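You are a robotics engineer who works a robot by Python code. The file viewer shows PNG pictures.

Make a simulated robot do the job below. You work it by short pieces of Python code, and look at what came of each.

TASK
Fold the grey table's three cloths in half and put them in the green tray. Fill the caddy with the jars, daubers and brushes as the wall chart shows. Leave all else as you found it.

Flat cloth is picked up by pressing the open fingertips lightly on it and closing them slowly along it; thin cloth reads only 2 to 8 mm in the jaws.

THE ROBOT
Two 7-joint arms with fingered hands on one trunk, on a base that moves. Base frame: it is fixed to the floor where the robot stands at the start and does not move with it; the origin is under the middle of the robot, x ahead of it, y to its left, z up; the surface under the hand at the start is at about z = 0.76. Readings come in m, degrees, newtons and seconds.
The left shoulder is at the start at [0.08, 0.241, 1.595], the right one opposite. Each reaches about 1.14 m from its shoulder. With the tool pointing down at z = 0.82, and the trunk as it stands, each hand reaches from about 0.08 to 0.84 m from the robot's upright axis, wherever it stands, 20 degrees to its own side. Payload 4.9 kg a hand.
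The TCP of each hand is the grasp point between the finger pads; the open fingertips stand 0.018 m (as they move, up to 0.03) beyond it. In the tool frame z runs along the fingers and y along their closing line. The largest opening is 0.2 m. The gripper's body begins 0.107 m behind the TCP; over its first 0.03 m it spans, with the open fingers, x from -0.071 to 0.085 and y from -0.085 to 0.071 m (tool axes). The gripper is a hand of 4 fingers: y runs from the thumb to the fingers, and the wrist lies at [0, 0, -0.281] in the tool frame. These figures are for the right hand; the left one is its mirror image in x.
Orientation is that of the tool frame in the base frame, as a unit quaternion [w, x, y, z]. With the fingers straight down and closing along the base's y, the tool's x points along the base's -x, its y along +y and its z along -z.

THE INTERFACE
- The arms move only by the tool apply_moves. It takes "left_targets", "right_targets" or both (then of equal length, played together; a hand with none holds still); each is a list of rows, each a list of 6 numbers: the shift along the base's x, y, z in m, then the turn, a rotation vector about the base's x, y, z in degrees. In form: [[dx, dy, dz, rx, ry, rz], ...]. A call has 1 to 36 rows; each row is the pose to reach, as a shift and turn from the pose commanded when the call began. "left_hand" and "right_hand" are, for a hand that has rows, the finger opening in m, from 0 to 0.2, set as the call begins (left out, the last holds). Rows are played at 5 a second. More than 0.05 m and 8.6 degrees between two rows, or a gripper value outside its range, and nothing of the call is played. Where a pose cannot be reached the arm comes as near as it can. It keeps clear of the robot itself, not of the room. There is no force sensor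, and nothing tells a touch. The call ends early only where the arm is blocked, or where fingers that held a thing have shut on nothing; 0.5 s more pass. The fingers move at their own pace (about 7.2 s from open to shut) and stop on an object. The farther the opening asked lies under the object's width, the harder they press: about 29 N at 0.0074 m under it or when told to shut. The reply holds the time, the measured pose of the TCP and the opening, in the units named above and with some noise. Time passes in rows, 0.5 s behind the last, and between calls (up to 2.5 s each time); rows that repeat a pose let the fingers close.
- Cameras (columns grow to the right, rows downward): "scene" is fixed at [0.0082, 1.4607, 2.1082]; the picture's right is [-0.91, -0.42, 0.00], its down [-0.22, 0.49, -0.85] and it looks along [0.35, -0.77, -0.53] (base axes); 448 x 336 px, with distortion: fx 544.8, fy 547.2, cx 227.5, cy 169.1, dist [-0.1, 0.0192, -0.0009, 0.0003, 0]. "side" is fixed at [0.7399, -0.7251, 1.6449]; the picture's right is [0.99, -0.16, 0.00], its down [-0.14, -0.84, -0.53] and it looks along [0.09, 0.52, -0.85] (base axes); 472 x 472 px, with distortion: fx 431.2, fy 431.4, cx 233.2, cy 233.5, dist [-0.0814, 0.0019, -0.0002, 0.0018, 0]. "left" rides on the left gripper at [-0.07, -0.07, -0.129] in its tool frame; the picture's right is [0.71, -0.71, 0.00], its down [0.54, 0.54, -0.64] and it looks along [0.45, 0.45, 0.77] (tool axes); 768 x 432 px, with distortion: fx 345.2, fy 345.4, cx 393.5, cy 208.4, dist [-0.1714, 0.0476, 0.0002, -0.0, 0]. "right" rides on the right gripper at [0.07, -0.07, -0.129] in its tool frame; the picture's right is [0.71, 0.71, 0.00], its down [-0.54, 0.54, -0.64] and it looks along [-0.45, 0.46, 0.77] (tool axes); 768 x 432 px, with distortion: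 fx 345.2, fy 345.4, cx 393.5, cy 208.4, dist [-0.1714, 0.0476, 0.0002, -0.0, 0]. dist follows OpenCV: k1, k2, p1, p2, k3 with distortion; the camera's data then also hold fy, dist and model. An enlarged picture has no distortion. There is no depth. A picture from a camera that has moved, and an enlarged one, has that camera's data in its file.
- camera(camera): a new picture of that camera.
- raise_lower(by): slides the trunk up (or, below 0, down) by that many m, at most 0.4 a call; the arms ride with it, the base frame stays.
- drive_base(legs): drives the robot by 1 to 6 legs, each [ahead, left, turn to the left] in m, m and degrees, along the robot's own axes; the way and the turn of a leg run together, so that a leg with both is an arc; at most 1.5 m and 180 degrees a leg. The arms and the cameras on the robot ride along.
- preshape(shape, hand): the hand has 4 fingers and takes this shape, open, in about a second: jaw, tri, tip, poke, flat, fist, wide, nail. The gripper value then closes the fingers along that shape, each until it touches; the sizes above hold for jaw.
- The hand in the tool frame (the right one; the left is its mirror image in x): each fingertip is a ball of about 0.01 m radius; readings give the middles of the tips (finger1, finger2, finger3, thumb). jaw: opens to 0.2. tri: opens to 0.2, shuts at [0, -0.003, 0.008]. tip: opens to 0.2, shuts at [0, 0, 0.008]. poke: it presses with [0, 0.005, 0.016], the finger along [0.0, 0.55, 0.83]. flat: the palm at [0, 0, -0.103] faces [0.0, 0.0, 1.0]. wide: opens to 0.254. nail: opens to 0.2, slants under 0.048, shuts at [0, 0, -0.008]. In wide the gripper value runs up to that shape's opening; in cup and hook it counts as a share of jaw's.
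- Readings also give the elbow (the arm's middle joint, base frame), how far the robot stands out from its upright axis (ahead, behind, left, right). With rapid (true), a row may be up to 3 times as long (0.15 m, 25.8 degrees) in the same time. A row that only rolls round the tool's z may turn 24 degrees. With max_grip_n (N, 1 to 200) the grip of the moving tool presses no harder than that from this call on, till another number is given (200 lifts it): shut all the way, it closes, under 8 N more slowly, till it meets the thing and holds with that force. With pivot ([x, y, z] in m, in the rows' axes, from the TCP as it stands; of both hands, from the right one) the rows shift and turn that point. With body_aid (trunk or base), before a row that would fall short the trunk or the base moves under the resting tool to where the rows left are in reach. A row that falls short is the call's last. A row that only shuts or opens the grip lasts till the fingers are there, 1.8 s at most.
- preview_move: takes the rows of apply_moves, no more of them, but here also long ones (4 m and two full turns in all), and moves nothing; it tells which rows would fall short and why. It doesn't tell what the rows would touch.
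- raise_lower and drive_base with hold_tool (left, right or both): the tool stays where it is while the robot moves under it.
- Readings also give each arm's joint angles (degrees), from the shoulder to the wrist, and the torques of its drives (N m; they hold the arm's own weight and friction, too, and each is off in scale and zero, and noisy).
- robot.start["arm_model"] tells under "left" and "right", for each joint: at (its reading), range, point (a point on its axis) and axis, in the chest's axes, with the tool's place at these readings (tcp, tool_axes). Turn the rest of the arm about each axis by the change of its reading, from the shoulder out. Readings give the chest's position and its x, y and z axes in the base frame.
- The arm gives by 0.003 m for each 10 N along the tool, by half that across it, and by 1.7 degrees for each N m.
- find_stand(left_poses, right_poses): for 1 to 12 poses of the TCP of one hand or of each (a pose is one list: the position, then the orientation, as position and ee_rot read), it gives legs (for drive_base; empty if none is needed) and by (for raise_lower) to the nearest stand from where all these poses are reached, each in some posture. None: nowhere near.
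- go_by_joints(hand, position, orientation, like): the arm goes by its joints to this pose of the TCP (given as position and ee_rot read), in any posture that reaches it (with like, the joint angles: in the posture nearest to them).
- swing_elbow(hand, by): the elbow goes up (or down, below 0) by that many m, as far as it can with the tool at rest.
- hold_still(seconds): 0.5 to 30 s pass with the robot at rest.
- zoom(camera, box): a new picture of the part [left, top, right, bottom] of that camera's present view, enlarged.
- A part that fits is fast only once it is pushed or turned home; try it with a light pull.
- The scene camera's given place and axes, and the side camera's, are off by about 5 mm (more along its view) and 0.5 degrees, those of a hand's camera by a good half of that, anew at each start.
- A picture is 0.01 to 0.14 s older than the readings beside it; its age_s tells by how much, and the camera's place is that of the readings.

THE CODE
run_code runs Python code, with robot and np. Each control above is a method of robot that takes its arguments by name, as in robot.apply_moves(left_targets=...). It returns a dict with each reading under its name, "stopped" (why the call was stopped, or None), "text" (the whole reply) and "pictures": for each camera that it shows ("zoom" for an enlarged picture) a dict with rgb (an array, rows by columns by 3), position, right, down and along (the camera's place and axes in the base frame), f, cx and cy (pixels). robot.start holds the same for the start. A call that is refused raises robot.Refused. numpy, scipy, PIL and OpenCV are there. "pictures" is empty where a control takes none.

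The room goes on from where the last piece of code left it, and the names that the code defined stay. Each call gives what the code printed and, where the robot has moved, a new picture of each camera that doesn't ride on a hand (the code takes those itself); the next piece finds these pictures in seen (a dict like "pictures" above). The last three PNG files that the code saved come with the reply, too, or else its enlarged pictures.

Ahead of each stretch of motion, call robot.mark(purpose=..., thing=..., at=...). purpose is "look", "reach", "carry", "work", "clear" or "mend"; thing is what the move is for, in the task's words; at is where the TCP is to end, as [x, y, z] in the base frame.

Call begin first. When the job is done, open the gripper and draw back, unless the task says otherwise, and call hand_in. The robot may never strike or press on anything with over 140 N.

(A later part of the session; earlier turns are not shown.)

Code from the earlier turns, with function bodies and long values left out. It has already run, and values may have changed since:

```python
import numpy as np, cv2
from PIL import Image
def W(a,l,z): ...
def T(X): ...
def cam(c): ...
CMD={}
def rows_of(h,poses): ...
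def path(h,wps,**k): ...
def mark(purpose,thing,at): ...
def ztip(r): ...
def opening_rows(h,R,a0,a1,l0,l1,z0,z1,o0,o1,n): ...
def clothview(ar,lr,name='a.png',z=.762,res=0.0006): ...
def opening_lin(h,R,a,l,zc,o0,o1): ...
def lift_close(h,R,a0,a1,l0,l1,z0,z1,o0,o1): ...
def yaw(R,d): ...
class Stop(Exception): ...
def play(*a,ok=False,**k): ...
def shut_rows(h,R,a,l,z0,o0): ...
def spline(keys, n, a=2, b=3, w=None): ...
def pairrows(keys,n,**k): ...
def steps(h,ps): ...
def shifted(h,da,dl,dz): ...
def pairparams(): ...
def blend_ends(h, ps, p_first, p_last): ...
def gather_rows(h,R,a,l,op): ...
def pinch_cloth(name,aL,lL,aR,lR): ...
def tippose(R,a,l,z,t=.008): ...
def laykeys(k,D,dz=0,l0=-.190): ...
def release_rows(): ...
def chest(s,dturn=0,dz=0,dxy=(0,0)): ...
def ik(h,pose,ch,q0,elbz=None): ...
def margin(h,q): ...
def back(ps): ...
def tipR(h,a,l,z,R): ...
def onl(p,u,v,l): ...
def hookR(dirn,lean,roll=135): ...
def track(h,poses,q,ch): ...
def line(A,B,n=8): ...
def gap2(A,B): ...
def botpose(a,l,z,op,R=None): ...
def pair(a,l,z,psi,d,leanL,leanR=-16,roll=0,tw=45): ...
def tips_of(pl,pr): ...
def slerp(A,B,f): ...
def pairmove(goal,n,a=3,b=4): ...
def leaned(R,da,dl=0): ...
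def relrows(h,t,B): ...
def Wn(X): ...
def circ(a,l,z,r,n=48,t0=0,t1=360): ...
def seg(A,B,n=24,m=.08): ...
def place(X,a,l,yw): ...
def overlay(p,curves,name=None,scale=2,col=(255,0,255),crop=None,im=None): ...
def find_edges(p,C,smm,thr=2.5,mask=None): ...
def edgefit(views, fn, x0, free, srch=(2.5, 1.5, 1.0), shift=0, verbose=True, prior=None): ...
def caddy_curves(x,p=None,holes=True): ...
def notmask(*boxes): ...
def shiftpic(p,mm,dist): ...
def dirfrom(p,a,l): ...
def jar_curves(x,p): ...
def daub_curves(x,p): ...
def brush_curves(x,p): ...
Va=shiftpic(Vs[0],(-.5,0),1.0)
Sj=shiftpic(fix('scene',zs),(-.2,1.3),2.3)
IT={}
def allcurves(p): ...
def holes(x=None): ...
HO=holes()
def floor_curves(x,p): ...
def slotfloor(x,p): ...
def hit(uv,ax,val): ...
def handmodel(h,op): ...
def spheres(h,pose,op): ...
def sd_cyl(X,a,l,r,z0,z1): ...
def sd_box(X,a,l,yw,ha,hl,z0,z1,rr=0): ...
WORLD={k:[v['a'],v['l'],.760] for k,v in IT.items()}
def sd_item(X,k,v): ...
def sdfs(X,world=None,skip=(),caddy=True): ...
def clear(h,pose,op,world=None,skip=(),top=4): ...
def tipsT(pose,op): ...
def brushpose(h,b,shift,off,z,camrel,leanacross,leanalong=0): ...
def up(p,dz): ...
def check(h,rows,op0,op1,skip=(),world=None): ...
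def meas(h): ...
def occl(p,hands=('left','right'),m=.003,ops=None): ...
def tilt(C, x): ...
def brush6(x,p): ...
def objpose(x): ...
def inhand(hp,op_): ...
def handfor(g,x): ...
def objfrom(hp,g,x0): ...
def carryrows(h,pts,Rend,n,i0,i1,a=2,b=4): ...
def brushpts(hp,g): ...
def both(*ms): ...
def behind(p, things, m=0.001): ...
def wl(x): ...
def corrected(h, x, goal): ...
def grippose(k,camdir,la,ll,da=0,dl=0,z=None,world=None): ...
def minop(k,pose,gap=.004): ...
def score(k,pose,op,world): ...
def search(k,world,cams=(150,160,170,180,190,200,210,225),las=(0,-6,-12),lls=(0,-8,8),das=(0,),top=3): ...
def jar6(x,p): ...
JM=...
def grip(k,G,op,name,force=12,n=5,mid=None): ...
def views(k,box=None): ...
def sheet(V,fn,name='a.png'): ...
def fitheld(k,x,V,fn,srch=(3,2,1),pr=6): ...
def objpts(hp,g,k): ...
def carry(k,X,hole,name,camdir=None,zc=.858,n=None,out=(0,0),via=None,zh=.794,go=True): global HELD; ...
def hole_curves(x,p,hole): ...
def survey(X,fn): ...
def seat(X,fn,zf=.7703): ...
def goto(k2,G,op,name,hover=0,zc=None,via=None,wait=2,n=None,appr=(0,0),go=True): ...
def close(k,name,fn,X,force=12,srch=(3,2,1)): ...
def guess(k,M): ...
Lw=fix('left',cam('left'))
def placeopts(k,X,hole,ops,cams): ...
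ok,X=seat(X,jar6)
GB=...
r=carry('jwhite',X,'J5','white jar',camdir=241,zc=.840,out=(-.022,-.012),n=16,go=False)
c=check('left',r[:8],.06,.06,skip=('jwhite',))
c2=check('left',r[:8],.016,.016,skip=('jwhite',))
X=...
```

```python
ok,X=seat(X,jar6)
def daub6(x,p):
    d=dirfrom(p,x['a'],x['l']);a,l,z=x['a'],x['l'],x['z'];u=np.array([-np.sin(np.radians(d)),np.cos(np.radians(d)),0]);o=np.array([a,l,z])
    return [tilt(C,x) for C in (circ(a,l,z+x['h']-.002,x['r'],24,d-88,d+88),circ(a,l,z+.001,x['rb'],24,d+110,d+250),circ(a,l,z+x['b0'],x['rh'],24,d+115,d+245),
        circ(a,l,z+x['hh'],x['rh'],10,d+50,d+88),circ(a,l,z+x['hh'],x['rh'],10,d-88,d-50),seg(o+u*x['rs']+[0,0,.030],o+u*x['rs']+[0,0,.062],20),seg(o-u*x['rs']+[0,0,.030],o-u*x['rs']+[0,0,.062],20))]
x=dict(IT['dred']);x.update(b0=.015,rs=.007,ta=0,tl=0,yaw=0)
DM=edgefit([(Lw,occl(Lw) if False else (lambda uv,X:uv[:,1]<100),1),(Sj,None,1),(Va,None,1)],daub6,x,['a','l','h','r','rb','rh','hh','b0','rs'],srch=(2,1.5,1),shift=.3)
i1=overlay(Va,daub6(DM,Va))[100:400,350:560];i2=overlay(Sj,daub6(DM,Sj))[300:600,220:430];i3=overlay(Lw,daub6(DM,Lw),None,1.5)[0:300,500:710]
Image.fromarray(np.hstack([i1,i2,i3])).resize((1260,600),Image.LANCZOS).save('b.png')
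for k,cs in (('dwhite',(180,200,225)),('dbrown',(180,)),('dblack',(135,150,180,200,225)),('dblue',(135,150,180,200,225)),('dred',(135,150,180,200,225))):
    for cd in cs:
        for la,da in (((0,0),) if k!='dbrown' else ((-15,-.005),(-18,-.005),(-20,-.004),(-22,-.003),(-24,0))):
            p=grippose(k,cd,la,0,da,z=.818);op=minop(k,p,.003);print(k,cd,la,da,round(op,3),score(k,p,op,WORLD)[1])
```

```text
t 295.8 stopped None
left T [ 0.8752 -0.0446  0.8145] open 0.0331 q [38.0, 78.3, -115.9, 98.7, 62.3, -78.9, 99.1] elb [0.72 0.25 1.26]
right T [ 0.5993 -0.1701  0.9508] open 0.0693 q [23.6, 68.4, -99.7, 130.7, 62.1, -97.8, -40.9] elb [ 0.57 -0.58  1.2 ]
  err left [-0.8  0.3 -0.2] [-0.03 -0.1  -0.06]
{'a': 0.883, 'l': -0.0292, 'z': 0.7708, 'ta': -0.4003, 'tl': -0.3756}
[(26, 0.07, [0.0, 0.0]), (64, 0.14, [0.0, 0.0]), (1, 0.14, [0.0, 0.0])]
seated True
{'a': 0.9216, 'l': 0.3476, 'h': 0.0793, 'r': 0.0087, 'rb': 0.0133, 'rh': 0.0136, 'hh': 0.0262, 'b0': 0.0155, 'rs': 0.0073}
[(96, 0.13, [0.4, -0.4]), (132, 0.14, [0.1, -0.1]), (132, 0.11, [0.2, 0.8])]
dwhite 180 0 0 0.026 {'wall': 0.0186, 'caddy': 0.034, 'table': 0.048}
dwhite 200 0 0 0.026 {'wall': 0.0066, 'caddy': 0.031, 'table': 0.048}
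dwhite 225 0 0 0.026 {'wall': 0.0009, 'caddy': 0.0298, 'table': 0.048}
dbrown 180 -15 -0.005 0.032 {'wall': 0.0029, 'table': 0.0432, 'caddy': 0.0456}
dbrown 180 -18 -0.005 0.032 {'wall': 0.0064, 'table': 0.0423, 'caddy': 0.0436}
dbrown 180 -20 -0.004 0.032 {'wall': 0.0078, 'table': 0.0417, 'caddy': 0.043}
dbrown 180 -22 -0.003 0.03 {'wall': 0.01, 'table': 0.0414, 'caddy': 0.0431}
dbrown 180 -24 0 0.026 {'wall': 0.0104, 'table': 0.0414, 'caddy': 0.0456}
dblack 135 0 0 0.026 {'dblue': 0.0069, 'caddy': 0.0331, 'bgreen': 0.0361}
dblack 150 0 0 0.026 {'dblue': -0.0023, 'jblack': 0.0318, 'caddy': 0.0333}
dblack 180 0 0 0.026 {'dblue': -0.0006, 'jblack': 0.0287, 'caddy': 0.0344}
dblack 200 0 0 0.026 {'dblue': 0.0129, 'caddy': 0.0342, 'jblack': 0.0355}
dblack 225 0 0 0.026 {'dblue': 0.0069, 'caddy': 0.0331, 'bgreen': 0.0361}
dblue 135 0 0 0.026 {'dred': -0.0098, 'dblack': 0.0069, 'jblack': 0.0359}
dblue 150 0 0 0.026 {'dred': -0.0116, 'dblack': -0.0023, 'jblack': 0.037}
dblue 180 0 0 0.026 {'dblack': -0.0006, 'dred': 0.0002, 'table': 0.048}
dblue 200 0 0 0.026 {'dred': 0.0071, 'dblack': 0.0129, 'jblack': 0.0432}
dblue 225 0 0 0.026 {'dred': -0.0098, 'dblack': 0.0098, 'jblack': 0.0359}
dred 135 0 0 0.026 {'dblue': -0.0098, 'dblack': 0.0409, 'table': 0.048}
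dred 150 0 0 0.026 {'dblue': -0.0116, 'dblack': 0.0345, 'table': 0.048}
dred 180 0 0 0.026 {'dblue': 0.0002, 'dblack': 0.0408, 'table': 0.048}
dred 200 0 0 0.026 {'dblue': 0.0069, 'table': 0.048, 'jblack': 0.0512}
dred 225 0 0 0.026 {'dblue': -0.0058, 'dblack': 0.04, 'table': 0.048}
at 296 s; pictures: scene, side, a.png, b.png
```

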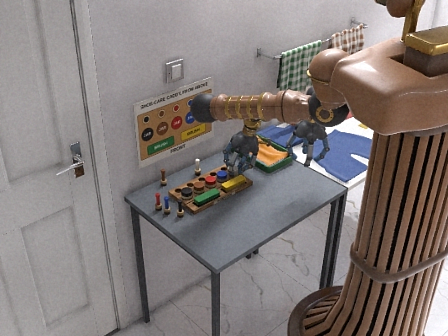

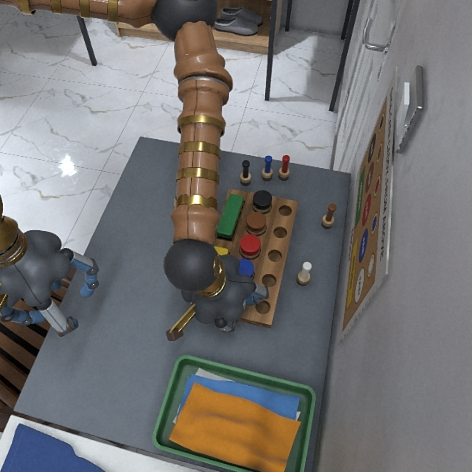

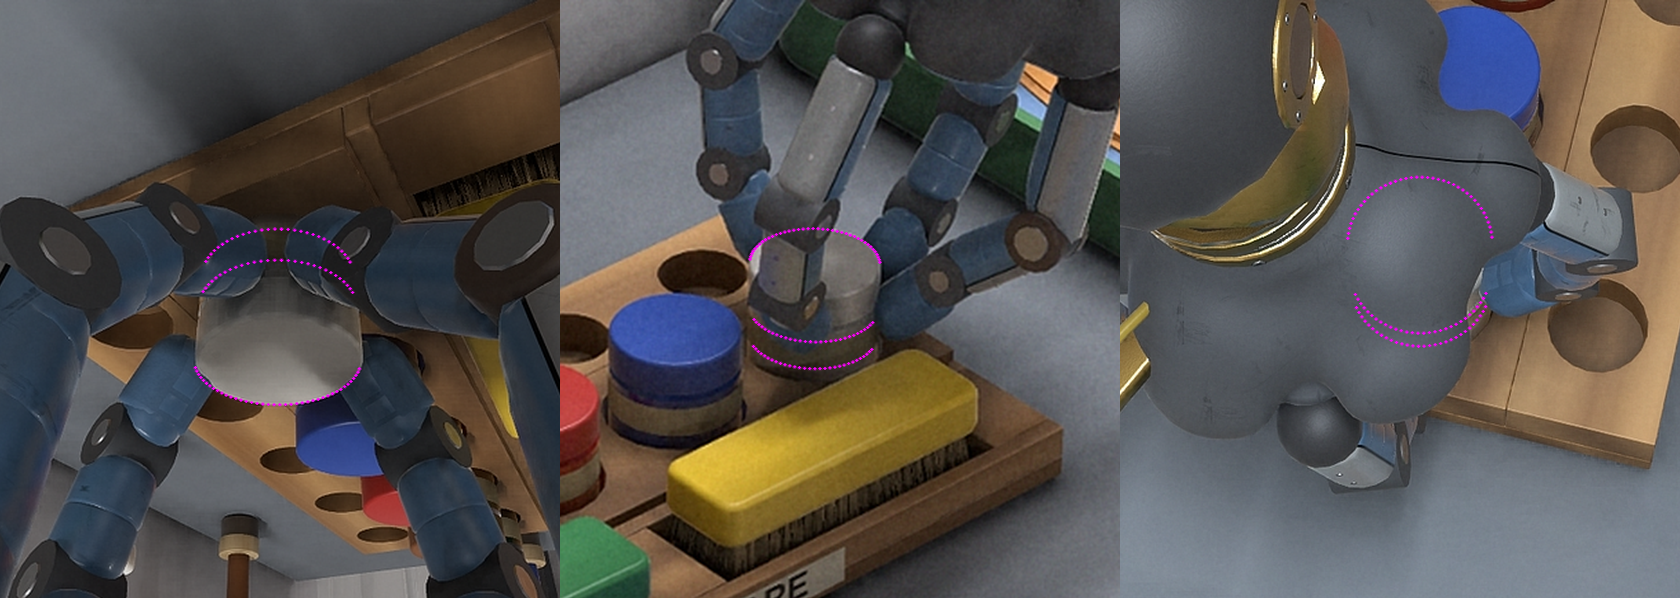

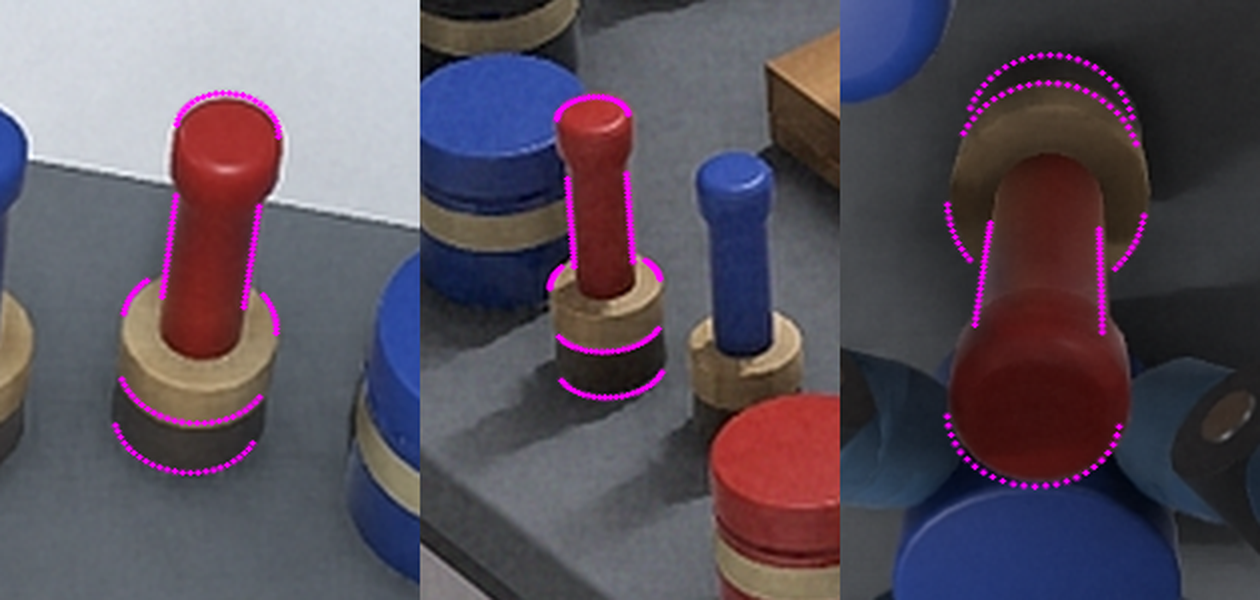

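```python
GD=grippose('dwhite',182,-3,0,z=.818)
pts=[(np.array([*CMD['left'][0][:2],.882]),.03),(GD[0]+W(-.004,0,.062),.03),(GD[0],0)]
n=17
rows=carryrows('left',pts,GD[1],n,3,14,a=3,b=4)
print([T(p[0]).round(3).tolist() for p in rows[:7]],steps('left',rows))
r1=[CMD['left']]*3+rows[:6];r2=rows[6:]
print(check('left',r1,.034,.070,skip=('jwhite',)),check('left',r1[4:],.07,.07),check('left',r2,.070,.030))
rr=robot.preview_move(left_targets=rows_of('left',rows));print(rr['text'][:50])
```

```text
[[0.876, -0.045, 0.818], [0.876, -0.045, 0.828], [0.876, -0.045, 0.846], [0.878, -0.044, 0.866], [0.889, -0.035, 0.88], [0.905, -0.022, 0.883], [0.921, -0.009, 0.884]] (np.float64(0.021), np.float64(7.1))
{'caddy': (0.0041, 2), 'jblue': (0.011, 3), 'byellow': (0.0112, 3), 'table': (0.0299, 2)} {'jwhite': (0.0047, 0), 'jblue': (0.0102, 0), 'byellow': (0.0132, 0), 'caddy': (0.0181, 0)} {'dwhite': (0.0055, 7), 'wall': (0.0187, 10), 'caddy': (0.0319, 10), 'jwhite': (0.0414, 0)}
every row is in reach
left fingertips at the last
at 296 s; pictures: scene, side
```

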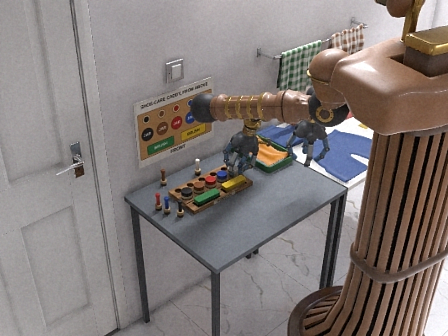

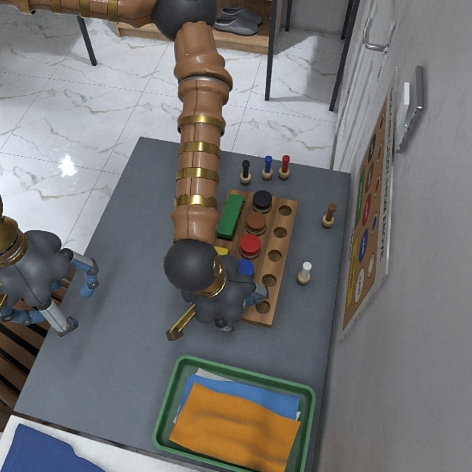

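```python
mark('clear','white jar',CMD['left'][0]+[0,0,.05])
play([CMD['left']]*3+path('left',[up(CMD['left'],.05)],n=4,a=2,b=2),None,lh=.070)
rows=carryrows('left',[(CMD['left'][0]+W(.03,.025,.02),.03),(GD[0]+W(-.004,0,.062),.03),(GD[0],0)],GD[1],13,0,11,a=2,b=4)
c=check('left',rows,.070,.030);print(c,steps('left',rows))
assert min(v[0] for v in c.values())>.004
mark('reach','white dauber',GD[0]);play(rows,None,lh=.030)
X=close('dwhite','white dauber',daub6,guess('dwhite',DM),force=10)
```

```text
t 299.2 stopped None
left T [ 0.8754 -0.0447  0.8645] open 0.0707 q [39.2, 81.7, -113.0, 102.7, 65.3, -81.7, 99.3] elb [0.73 0.26 1.29]
right T [ 0.5993 -0.1701  0.9507] open 0.0693 q [23.7, 68.3, -99.9, 130.7, 62.0, -97.7, -41.0] elb [ 0.56 -0.58  1.2 ]
  err left [-0.7  0.2 -0.2] [-0.07 -0.18 -0.23]
{'dwhite': (0.0055, 10), 'wall': (0.0187, 12), 'jwhite': (0.0298, 0), 'caddy': (0.0319, 12)} (np.float64(0.023), np.float64(7.1))
t 302.1 stopped None
left T [1.0145 0.0619 0.8253] open 0.0292 q [45.4, 80.6, -112.6, 76.2, 83.1, -63.8, 4.7] elb [0.71 0.31 1.28]
right T [ 0.5993 -0.1698  0.9509] open 0.0693 q [23.7, 68.4, -99.7, 130.8, 62.1, -97.8, -40.9] elb [ 0.56 -0.58  1.2 ]
  err left [-0.3  0.2 -0.7] [0.06 0.11 0.13]
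t 303.7 stopped None
left T [1.0143 0.062  0.8255] open 0.0072 q [45.4, 80.6, -112.6, 76.2, 83.1, -63.8, 4.8] elb [0.71 0.31 1.28]
   tips [[-0.0149, 0.0007, 0.0077], [-0.0004, 0.0158, 0.0094], [0.0137, -0.0007, 0.0093], [-0.0003, -0.0131, 0.0089]] 
   tq [0.01, 34.27, 12.99, 0.4, -0.07, 0.24, -0.13] tipz [0.8173 0.8167 0.8167 0.8161]
right T [ 0.5993 -0.1698  0.9508] open 0.0693 q [23.7, 68.4, -99.7, 130.8, 62.1, -97.8, -40.9] elb [ 0.56 -0.58  1.2 ]
   tips [[0.0439, 0.0014, 0.0082], [-0.0002, 0.0437, 0.0077], [-0.0435, -0.0012, 0.0081], [-0.0006, -0.0439, 0.0074]] 
   tq [0.34, 33.83, 11.81, 7.37, -0.17, -0.05, 0.19] tipz [0.94   0.9402 0.9453 0.9465]
  err left [-0.4  0.2 -0.5] [-0.03  0.04  0.12]
{'a': 1.0149, 'l': 0.0593, 'z': 0.7593, 'ta': 1.193, 'tl': 0.3422}
[(69, 0.11, [0.2, -0.1]), (72, 0.23, [-0.0, -0.1]), (52, 0.12, [0.0, 0.2])]
at 304 s; pictures: scene, side, b.png
```

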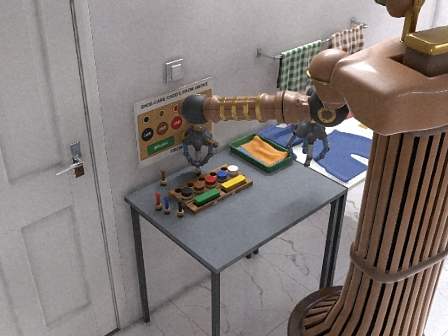

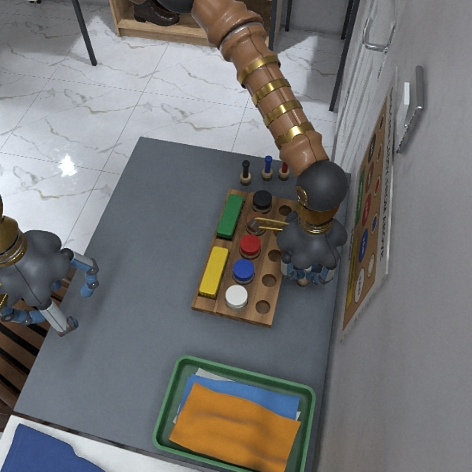

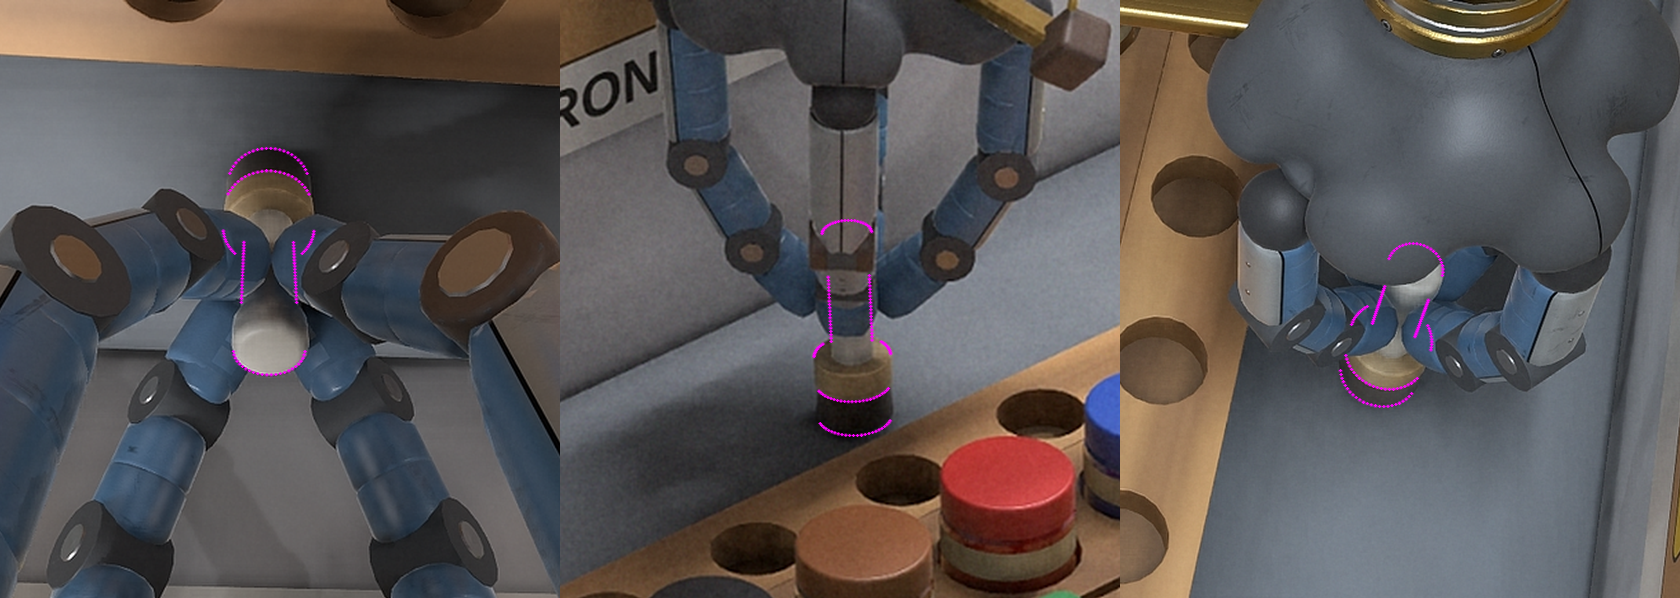

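```python
if carry('dwhite',X,'D5','white dauber',camdir=180,zc=.818,n=11) is True: X=survey(X,daub6)
```

```text
11 (np.float64(0.025), np.float64(0.5)) hand {'wall': (0.0248, 0), 'jwhite': (0.0304, 10), 'caddy': (0.0411, 0), 'jblue': (0.0469, 10)} 
place {'jwhite': 0.0115, 'jblue': 0.0267, 'caddy': 0.031, 'table': 0.057}
thing {'table': 0.0068, 'caddy': 0.008, 'jwhite': 0.0213, 'jblue': 0.0488, 'wall': 0.0665}
every row is in reach
left fingertips at the last pose, as n
t 306.3 stopped None
left T [ 0.9388 -0.0269  0.8596] open 0.0074 q [43.8, 84.1, -113.2, 92.7, 78.4, -65.7, 21.1] elb [0.71 0.3  1.31]
right T [ 0.5993 -0.1698  0.9508] open 0.0693 q [23.7, 68.3, -99.8, 130.7, 62.0, -97.8, -40.9] elb [ 0.56 -0.58  1.2 ]
  err left [-0.3  0.8 -0.6] [-0.07  0.34 -0.2 ]
{'a': 0.9406, 'l': -0.0289, 'z': 0.7941, 'ta': -0.4656, 'tl': 0.021}
[(70, 0.15, [0.1, -0.3]), (72, 0.19, [-0.0, -0.1]), (43, 0.14, [0.0, 0.2])]
expected {'a': np.float64(0.9403), 'l': np.float64(-0.0294), 'z': np.float64(0.7934), 'ta': np.float64(0.3428), 'tl': np.float64(0.0722)} hole [ 0.941  -0.0301]
{'a': 0.8848, 'l': 0.0986}
[(128, 0.19, [-0.0, -0.0])]
{'a': 0.885, 'l': 0.0988}
[(125, 0.08, [0.0, -0.0])]
{'a': 0.8852, 'l': 0.0985}
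[(71, 0.14, [0.0, 0.0])]
at 306 s; pictures: scene, side, a.png
```

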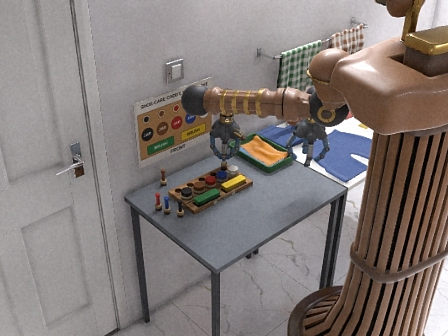

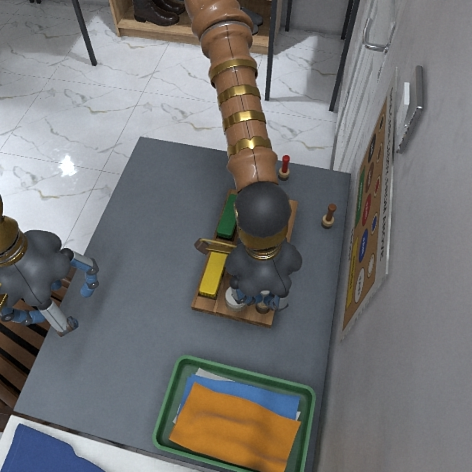

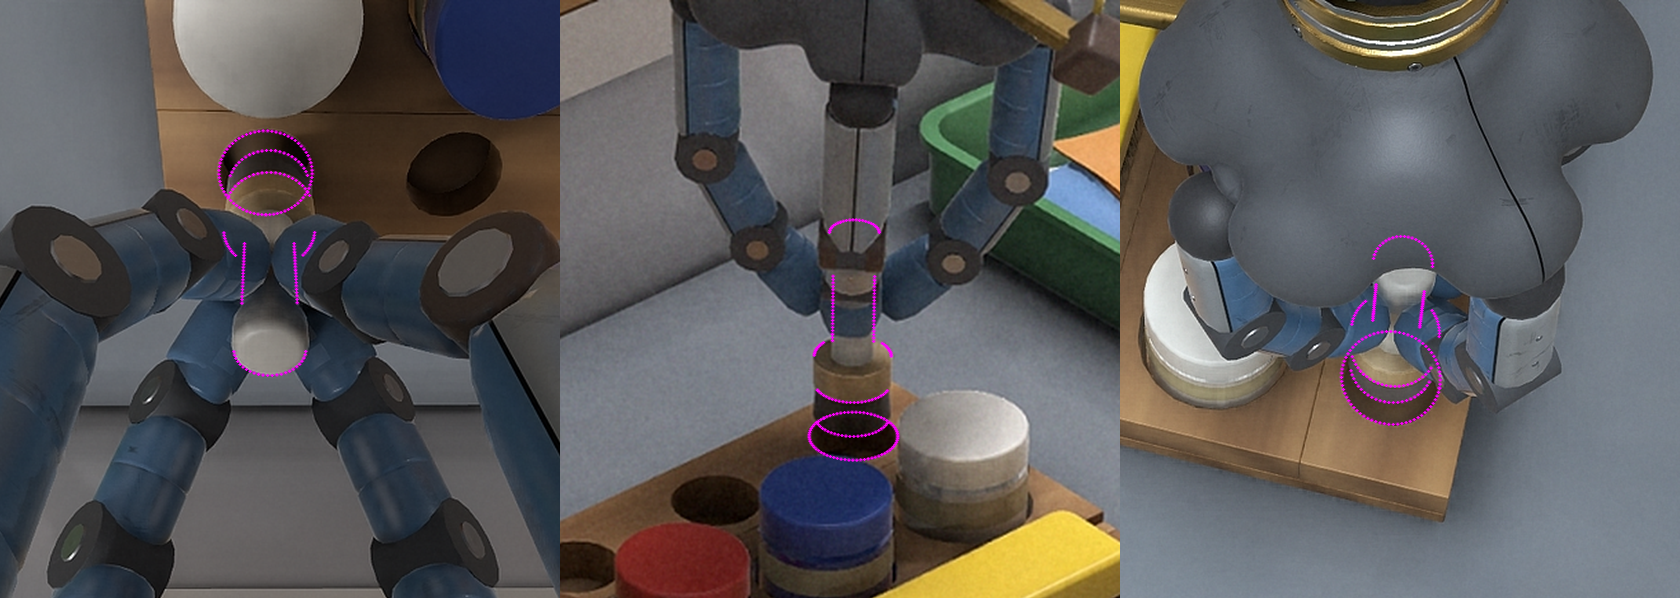

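```python
ok,X=seat(X,daub6)
if ok:
    GD=grippose('dbrown',180,-19,0,-.004,0,z=.817);print(clear('left',GD,.032))
    if goto('dbrown',GD,.032,'brown dauber',appr=(-.008,0),zc=.885,wait=3) is True: X=close('dbrown','brown dauber',daub6,guess('dbrown',DM),force=10,srch=(4,3,2,1))
```

```text
t 307.6 stopped None
left T [ 0.9394 -0.028   0.8361] open 0.0074 q [43.1, 82.0, -114.0, 90.8, 76.9, -64.8, 20.6] elb [0.71 0.29 1.29]
right T [ 0.5994 -0.1698  0.9508] open 0.0693 q [23.7, 68.3, -99.8, 130.7, 62.0, -97.8, -40.9] elb [ 0.56 -0.58  1.2 ]
  err left [-0.4  0.9 -0.3] [ 0.01  0.08 -0.19]
{'a': 0.9375, 'l': -0.0306, 'z': 0.7688, 'ta': 4.6303, 'tl': 0.4253}
[(45, 0.13, [0.0, -0.1]), (31, 0.26, [-0.8, -0.0]), (21, 0.41, [-0.0, 0.1])]
seated False
at 308 s; pictures: scene, side, a.png
```

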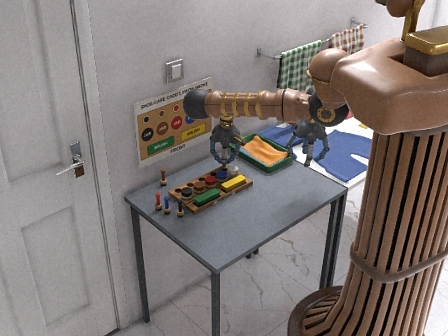

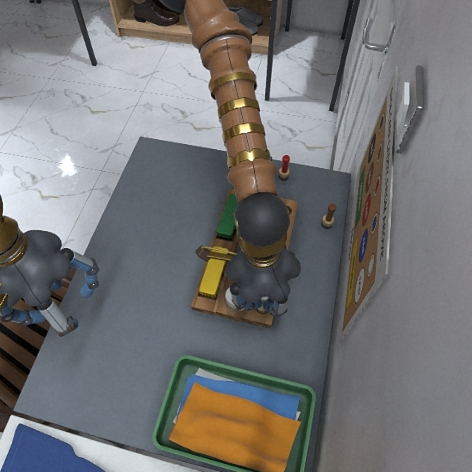

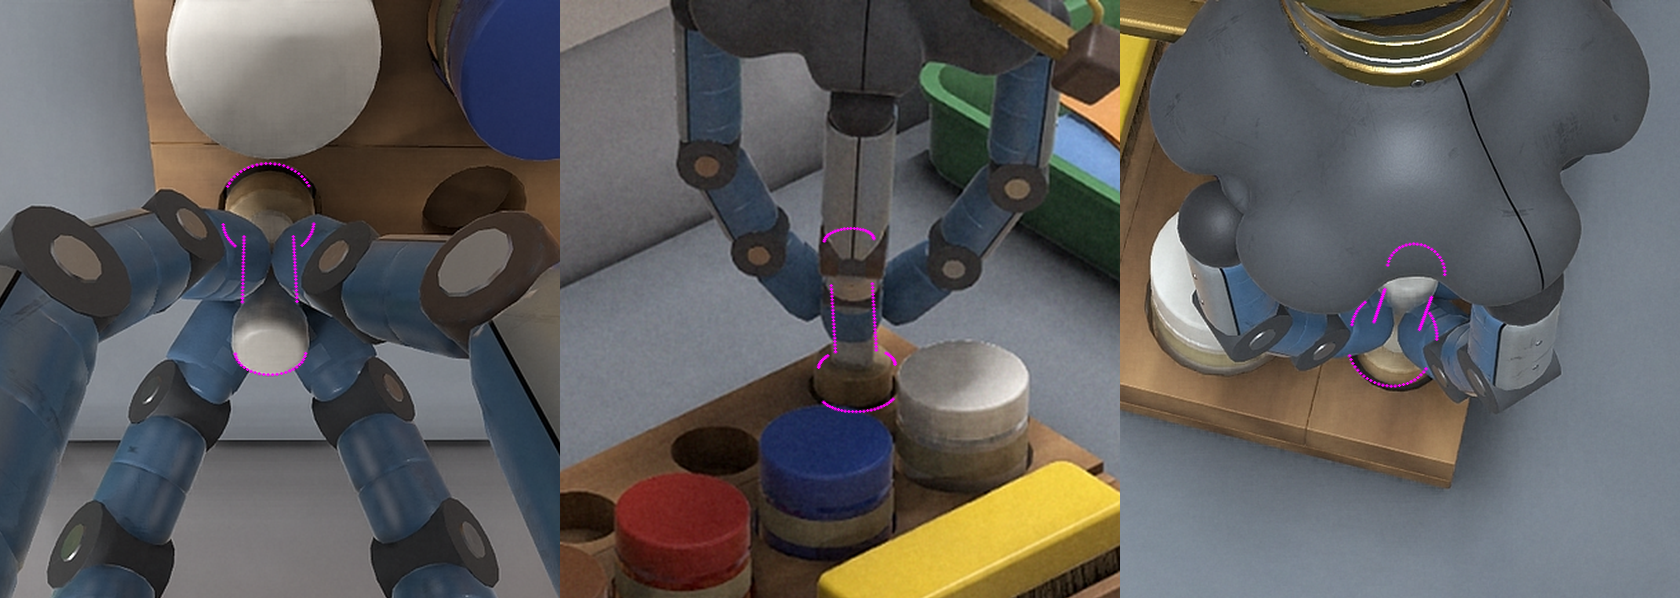

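```python
def seat(X,fn,zf=.7703):
    k,g,hole,name=HELD
    P=corrected('left',X,dict(a=HO[hole][0],l=HO[hole][1],z=zf,yaw=0,ta=X['ta']*.3,tl=X['tl']*.3))
    rows=path('left',[(*up(P,X['z']-zf-.004),.002),P],n=5,a=2,b=3);g2=inhand(meas('left'),objpose(X))
    mark('carry',name,P[0]);play(rows,None)
    return seated(objfrom(meas('left'),g2,X),fn)
def seated(X0,fn):
    k,g,hole,name=HELD;X0['yaw']=0;V=views(k);fn2=lambda x,p:[C for i,C in enumerate(fn(x,p)) if i not in ((1,) if k[0]=='j' else (1,2))]
    oth={n:v for n,v in WORLD.items() if n!=k}
    X1=edgefit([(p,both(occl(p,m=.001),behind(p,oth)),1) for p in V],fn2,X0,['a','l','z'],srch=(2.5,1.5,1),shift=.3);sheet(V,lambda p:fn2(X1,p))
    ok=abs(X1['z']-.770)<.0025 and np.hypot(X1['a']-HO[hole][0],X1['l']-HO[hole][1])<.003
    print('seated',ok)
    if ok: WORLD[k]=[*HO[hole],.770]
    return ok,X1
X0=dict(X);X0.update(a=HO['D5'][0],l=HO['D5'][1],z=.770,ta=0,tl=0)
ok,X=seated(X0,daub6)
if ok:
    GD=grippose('dbrown',180,-19,0,-.004,0,z=.817);print(clear('left',GD,.032))
    if goto('dbrown',GD,.032,'brown dauber',appr=(-.008,0),zc=.885,wait=3) is True: X=close('dbrown','brown dauber',daub6,guess('dbrown',DM),force=10,srch=(4,3,2,1))
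```

```text
{'a': 0.9412, 'l': -0.03, 'z': 0.7704}
[(24, 0.05, [-0.0, -0.1]), (27, 0.11, [-0.0, -0.1]), (0, None, [0.0, 0.0])]
seated True
{'dbrown': 0.0037, 'wall': 0.0066, 'table': 0.041, 'caddy': 0.0429}
15 (np.float64(0.032), np.float64(2.0)) {'dbrown': (0.0027, 12.7), 'dwhite': (0.0057, 0.0), 'wall': (0.0066, 14.7), 'jwhite': (0.012, 0.0), 'jblue': (0.0261, 0.0)}
every row is in reach
left fingertips at the last pose, as n
t 312.5 stopped None
left T [1.043  0.2255 0.8239] open 0.0326 q [62.1, 82.0, -116.7, 82.8, 69.7, -48.1, 0.1] elb [0.63 0.41 1.29]
right T [ 0.5994 -0.1697  0.9508] open 0.0693 q [23.8, 68.5, -99.6, 130.9, 62.2, -97.9, -40.9] elb [ 0.56 -0.58  1.2 ]
  err left [-0.4  0.6 -0.7] [-0.2   0.23 -0.3 ]
t 314.1 stopped None
left T [1.043  0.2255 0.8243] open 0.011 q [62.1, 82.0, -116.7, 82.9, 69.6, -48.1, 0.2] elb [0.63 0.41 1.29]
   tips [[-0.0134, -0.0005, 0.0082], [0.0002, 0.0147, 0.0078], [0.0145, 0.0, 0.0078], [-0.0006, -0.014, 0.0081]] 
   tq [0.02, 33.21, 13.44, 0.44, -0.37, 0.62, -0.11] tipz [0.8134 0.8203 0.8202 0.8133]
right T [ 0.5993 -0.1698  0.9508] open 0.0693 q [23.8, 68.5, -99.6, 130.9, 62.3, -97.9, -40.9] elb [ 0.56 -0.58  1.2 ]
   tips [[0.0439, 0.0014, 0.0082], [-0.0002, 0.0437, 0.0077], [-0.0435, -0.0012, 0.0081], [-0.0006, -0.0439, 0.0074]] 
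   tq [0.39, 33.56, 11.83, 6.79, -0.15, -0.23, 0.22] tipz [0.94   0.9402 0.9453 0.9465]
  err left [-0.4  0.6 -0.3] [-0.04  0.2  -0.28]
{'a': 1.0544, 'l': 0.2244, 'z': 0.7607, 'ta': -8.2484, 'tl': -0.7099}
[(72, 0.11, [0.4, -0.1]), (60, 0.17, [-0.0, -0.3]), (62, 0.06, [-0.0, 0.3])]
at 314 s; pictures: scene, side, a.png, b.png
```

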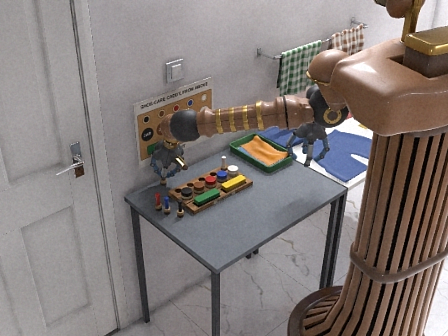

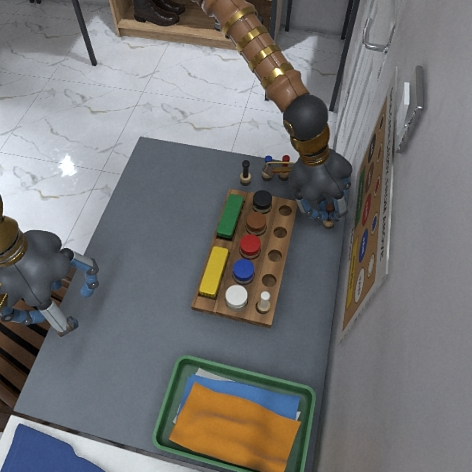

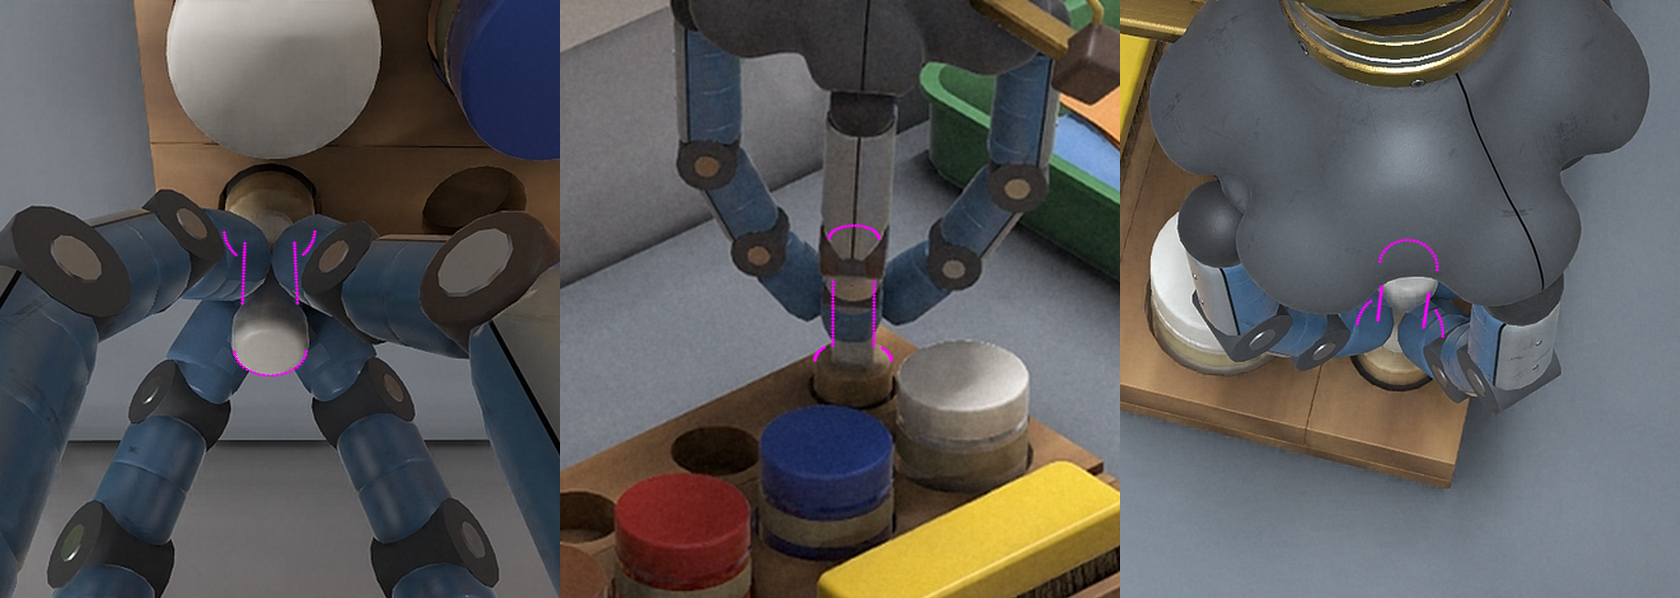

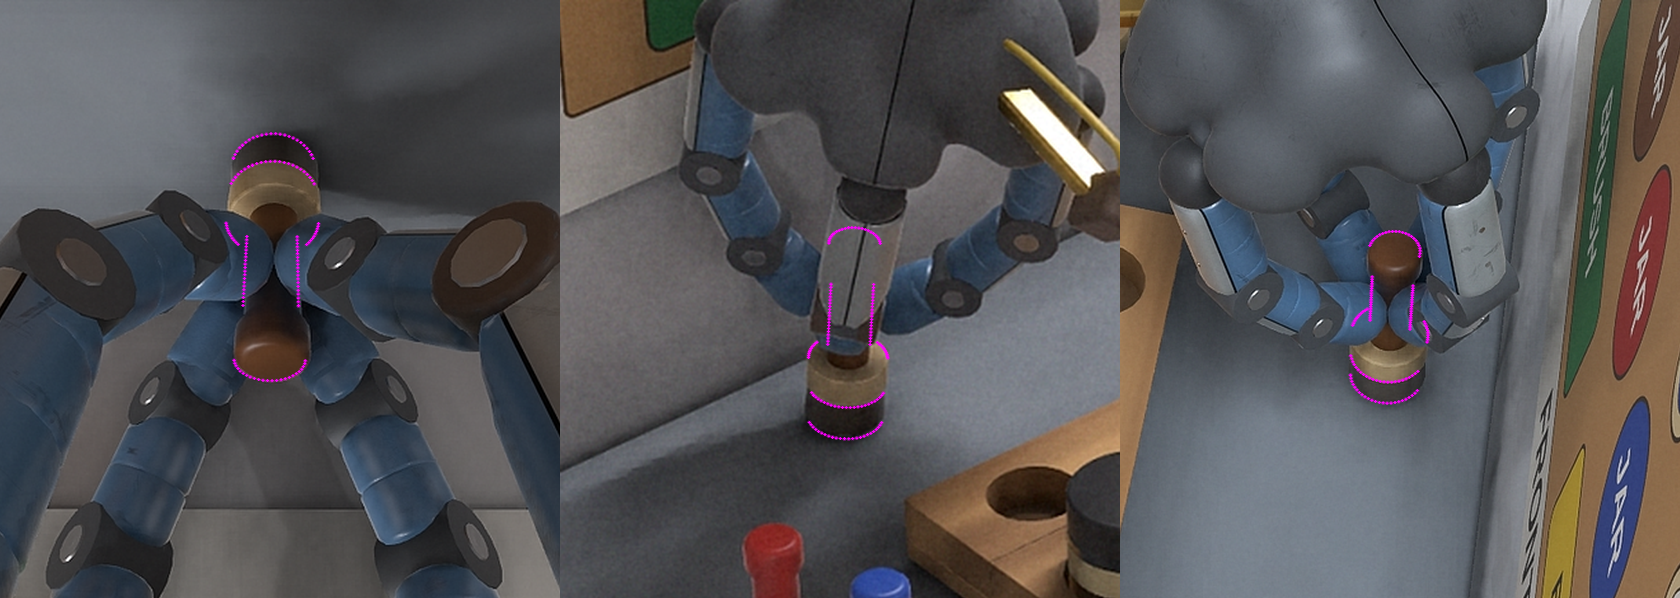

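```python
if carry('dbrown',X,'D2','brown dauber',camdir=180,zc=.818,n=11,out=(-.016,-.004)) is True: X=survey(X,daub6)
```

```text
11 (np.float64(0.024), np.float64(1.9)) hand {'wall': (0.0149, 0), 'jbrown': (0.0282, 10), 'jred': (0.0437, 10), 'jblack': (0.0444, 10)} 
place {'jbrown': 0.0101, 'jred': 0.0169, 'jblack': 0.0212, 'caddy': 0.0272}
thing {'table': 0.0058, 'caddy': 0.008, 'jbrown': 0.0213, 'wall': 0.0291, 'jblack': 0.05}
every row is in reach
left fingertips at the last pose, as n
t 316.8 stopped None
left T [0.9415 0.1637 0.8586] open 0.011 q [64.3, 87.5, -117.3, 100.1, 72.4, -56.5, 11.0] elb [0.62 0.43 1.33]
right T [ 0.5994 -0.1698  0.9508] open 0.0693 q [23.7, 68.6, -99.2, 131.0, 62.6, -98.0, -40.9] elb [ 0.57 -0.58  1.2 ]
  err left [-0.3  0.2  0.1] [-0.04 -0.11  0.08]
{'a': 0.9441, 'l': 0.1619, 'z': 0.7945, 'ta': -0.3047, 'tl': 0.0946}
[(72, 0.16, [0.4, -0.1]), (64, 0.15, [0.0, -0.4]), (64, 0.21, [0.0, 0.1])]
expected {'a': np.float64(0.9437), 'l': np.float64(0.1617), 'z': np.float64(0.7941), 'ta': np.float64(-0.1143), 'tl': np.float64(0.0385)} hole [0.944  0.1616]
{'a': 0.8848, 'l': 0.0992}
[(139, 0.13, [0.0, -0.0])]
{'a': 0.8852, 'l': 0.0988}
[(198, 0.08, [-0.0, -0.0])]
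{'a': 0.8853, 'l': 0.0984}
[(132, 0.15, [0.0, -0.0])]
at 317 s; pictures: scene, side, a.png
```

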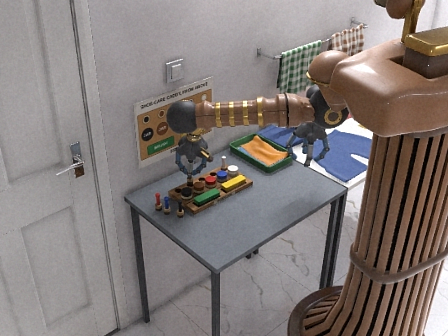

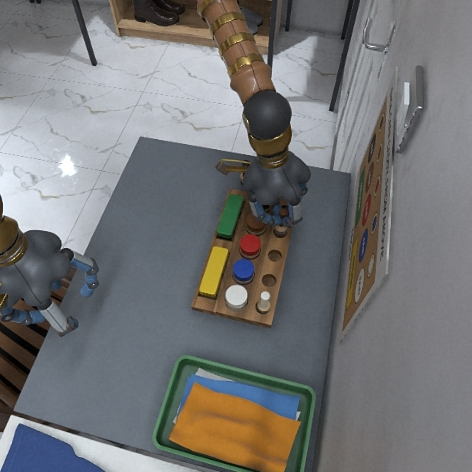

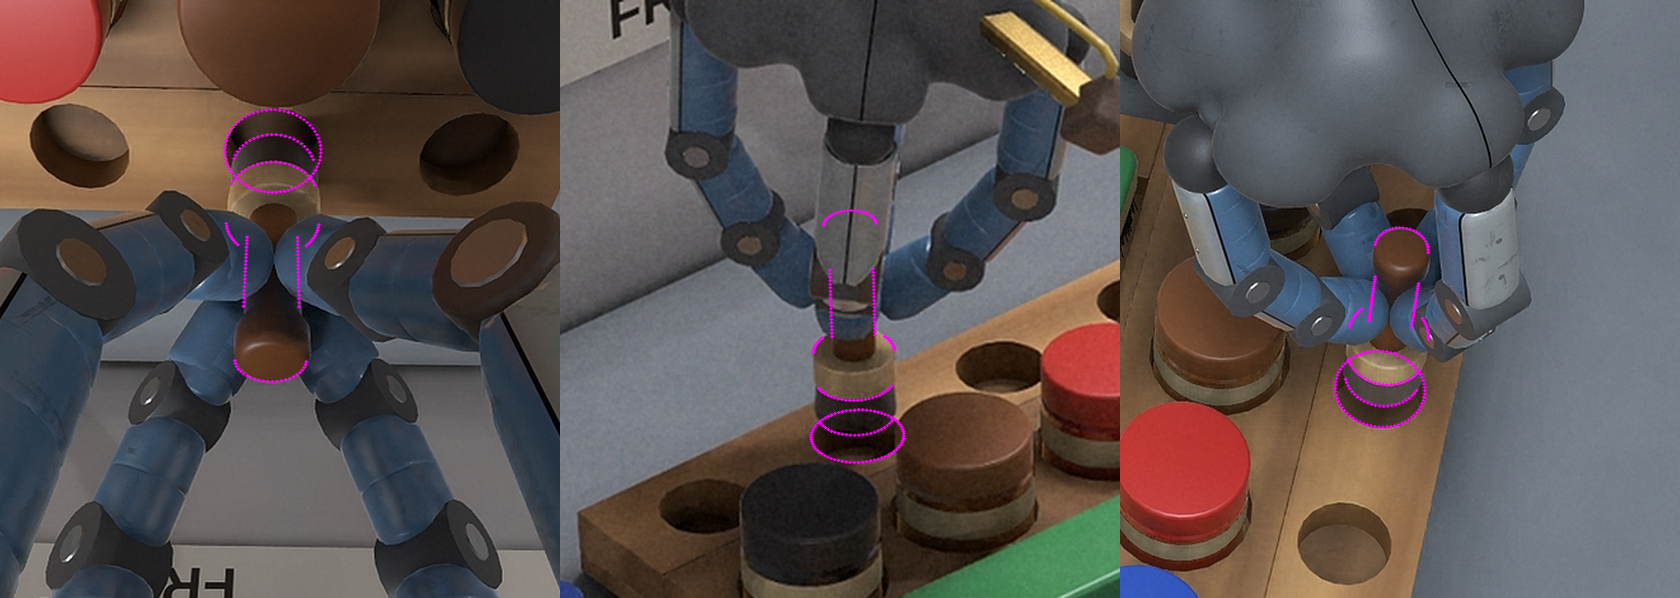

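```python
ok,X=seat(X,daub6)
if ok:
    GD=grippose('dred',195,0,0,z=.820);print(clear('left',GD,.029))
    if goto('dred',GD,.029,'red dauber',zc=.885,wait=3) is True: X=close('dred','red dauber',daub6,guess('dred',DM),force=10,srch=(4,3,2,1))
```

```text
t 318.3 stopped None
left T [0.9417 0.1643 0.8339] open 0.011 q [63.8, 85.2, -118.3, 98.1, 71.0, -55.7, 10.5] elb [0.62 0.42 1.31]
right T [ 0.5993 -0.1698  0.9508] open 0.0693 q [23.7, 68.6, -99.2, 131.0, 62.6, -98.0, -40.9] elb [ 0.57 -0.58  1.2 ]
  err left [-0.3  1.1 -0.4] [-0.17 -0.23  0.08]
{'a': 0.9444, 'l': 0.1624, 'z': 0.7698}
[(28, 0.08, [0.3, -0.1]), (23, 0.13, [0.1, -0.1]), (20, 0.11, [0.0, 0.0])]
seated True
{'dred': 0.0055, 'dblue': 0.0109, 'dblack': 0.0493, 'table': 0.05}
12 (np.float64(0.033), np.float64(4.1)) {'dbrown': (0.0039, 0.0), 'dred': (0.0055, 9.7), 'dblue': (0.0109, 11.7), 'jbrown': (0.0111, 0.0), 'jred': (0.0183, 0.0)}
every row is in reach
left fingertips at the last pose, as n
t 322.5 stopped None
left T [0.9217 0.3479 0.8274] open 0.0286 q [72.6, 85.0, -117.6, 83.6, 87.6, -61.8, -4.6] elb [0.57 0.47 1.31]
right T [ 0.5994 -0.1697  0.9508] open 0.0693 q [23.8, 68.6, -99.3, 131.0, 62.5, -98.0, -41.0] elb [ 0.56 -0.58  1.2 ]
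  err left [-0.2  0.8 -0.6] [-0.09 -0.08 -0.28]
t 323.9 stopped None
left T [0.9218 0.3476 0.8276] open 0.0095 q [72.6, 85.0, -117.6, 83.6, 87.5, -61.7, -4.5] elb [0.57 0.47 1.31]
   tips [[-0.0149, 0.0, 0.0077], [0.0004, 0.0145, 0.0081], [0.0146, -0.0001, 0.0078], [0.0003, -0.0146, 0.0082]] 
   tq [-0.01, 33.3, 12.97, 0.09, 0.01, 0.14, -0.1] tipz [0.8199 0.8195 0.8198 0.8194]
right T [ 0.5994 -0.1698  0.9508] open 0.0693 q [23.8, 68.6, -99.3, 131.0, 62.5, -98.0, -41.0] elb [ 0.56 -0.58  1.2 ]
   tips [[0.0439, 0.0014, 0.0082], [-0.0002, 0.0437, 0.0077], [-0.0435, -0.0012, 0.0081], [-0.0006, -0.0439, 0.0074]] 
   tq [0.52, 33.55, 11.51, 7.26, -0.13, -0.09, 0.2] tipz [0.94   0.9402 0.9453 0.9465]
  err left [-0.2  0.5 -0.4] [-0.09 -0.08 -0.28]
{'a': 0.9219, 'l': 0.3459, 'z': 0.7599, 'ta': -0.1366, 'tl': 0.4043}
[(25, 0.09, [0.5, -0.1]), (72, 0.14, [0.0, -0.3]), (78, 0.09, [0.1, 0.0])]
at 324 s; pictures: scene, side, a.png, b.png
```

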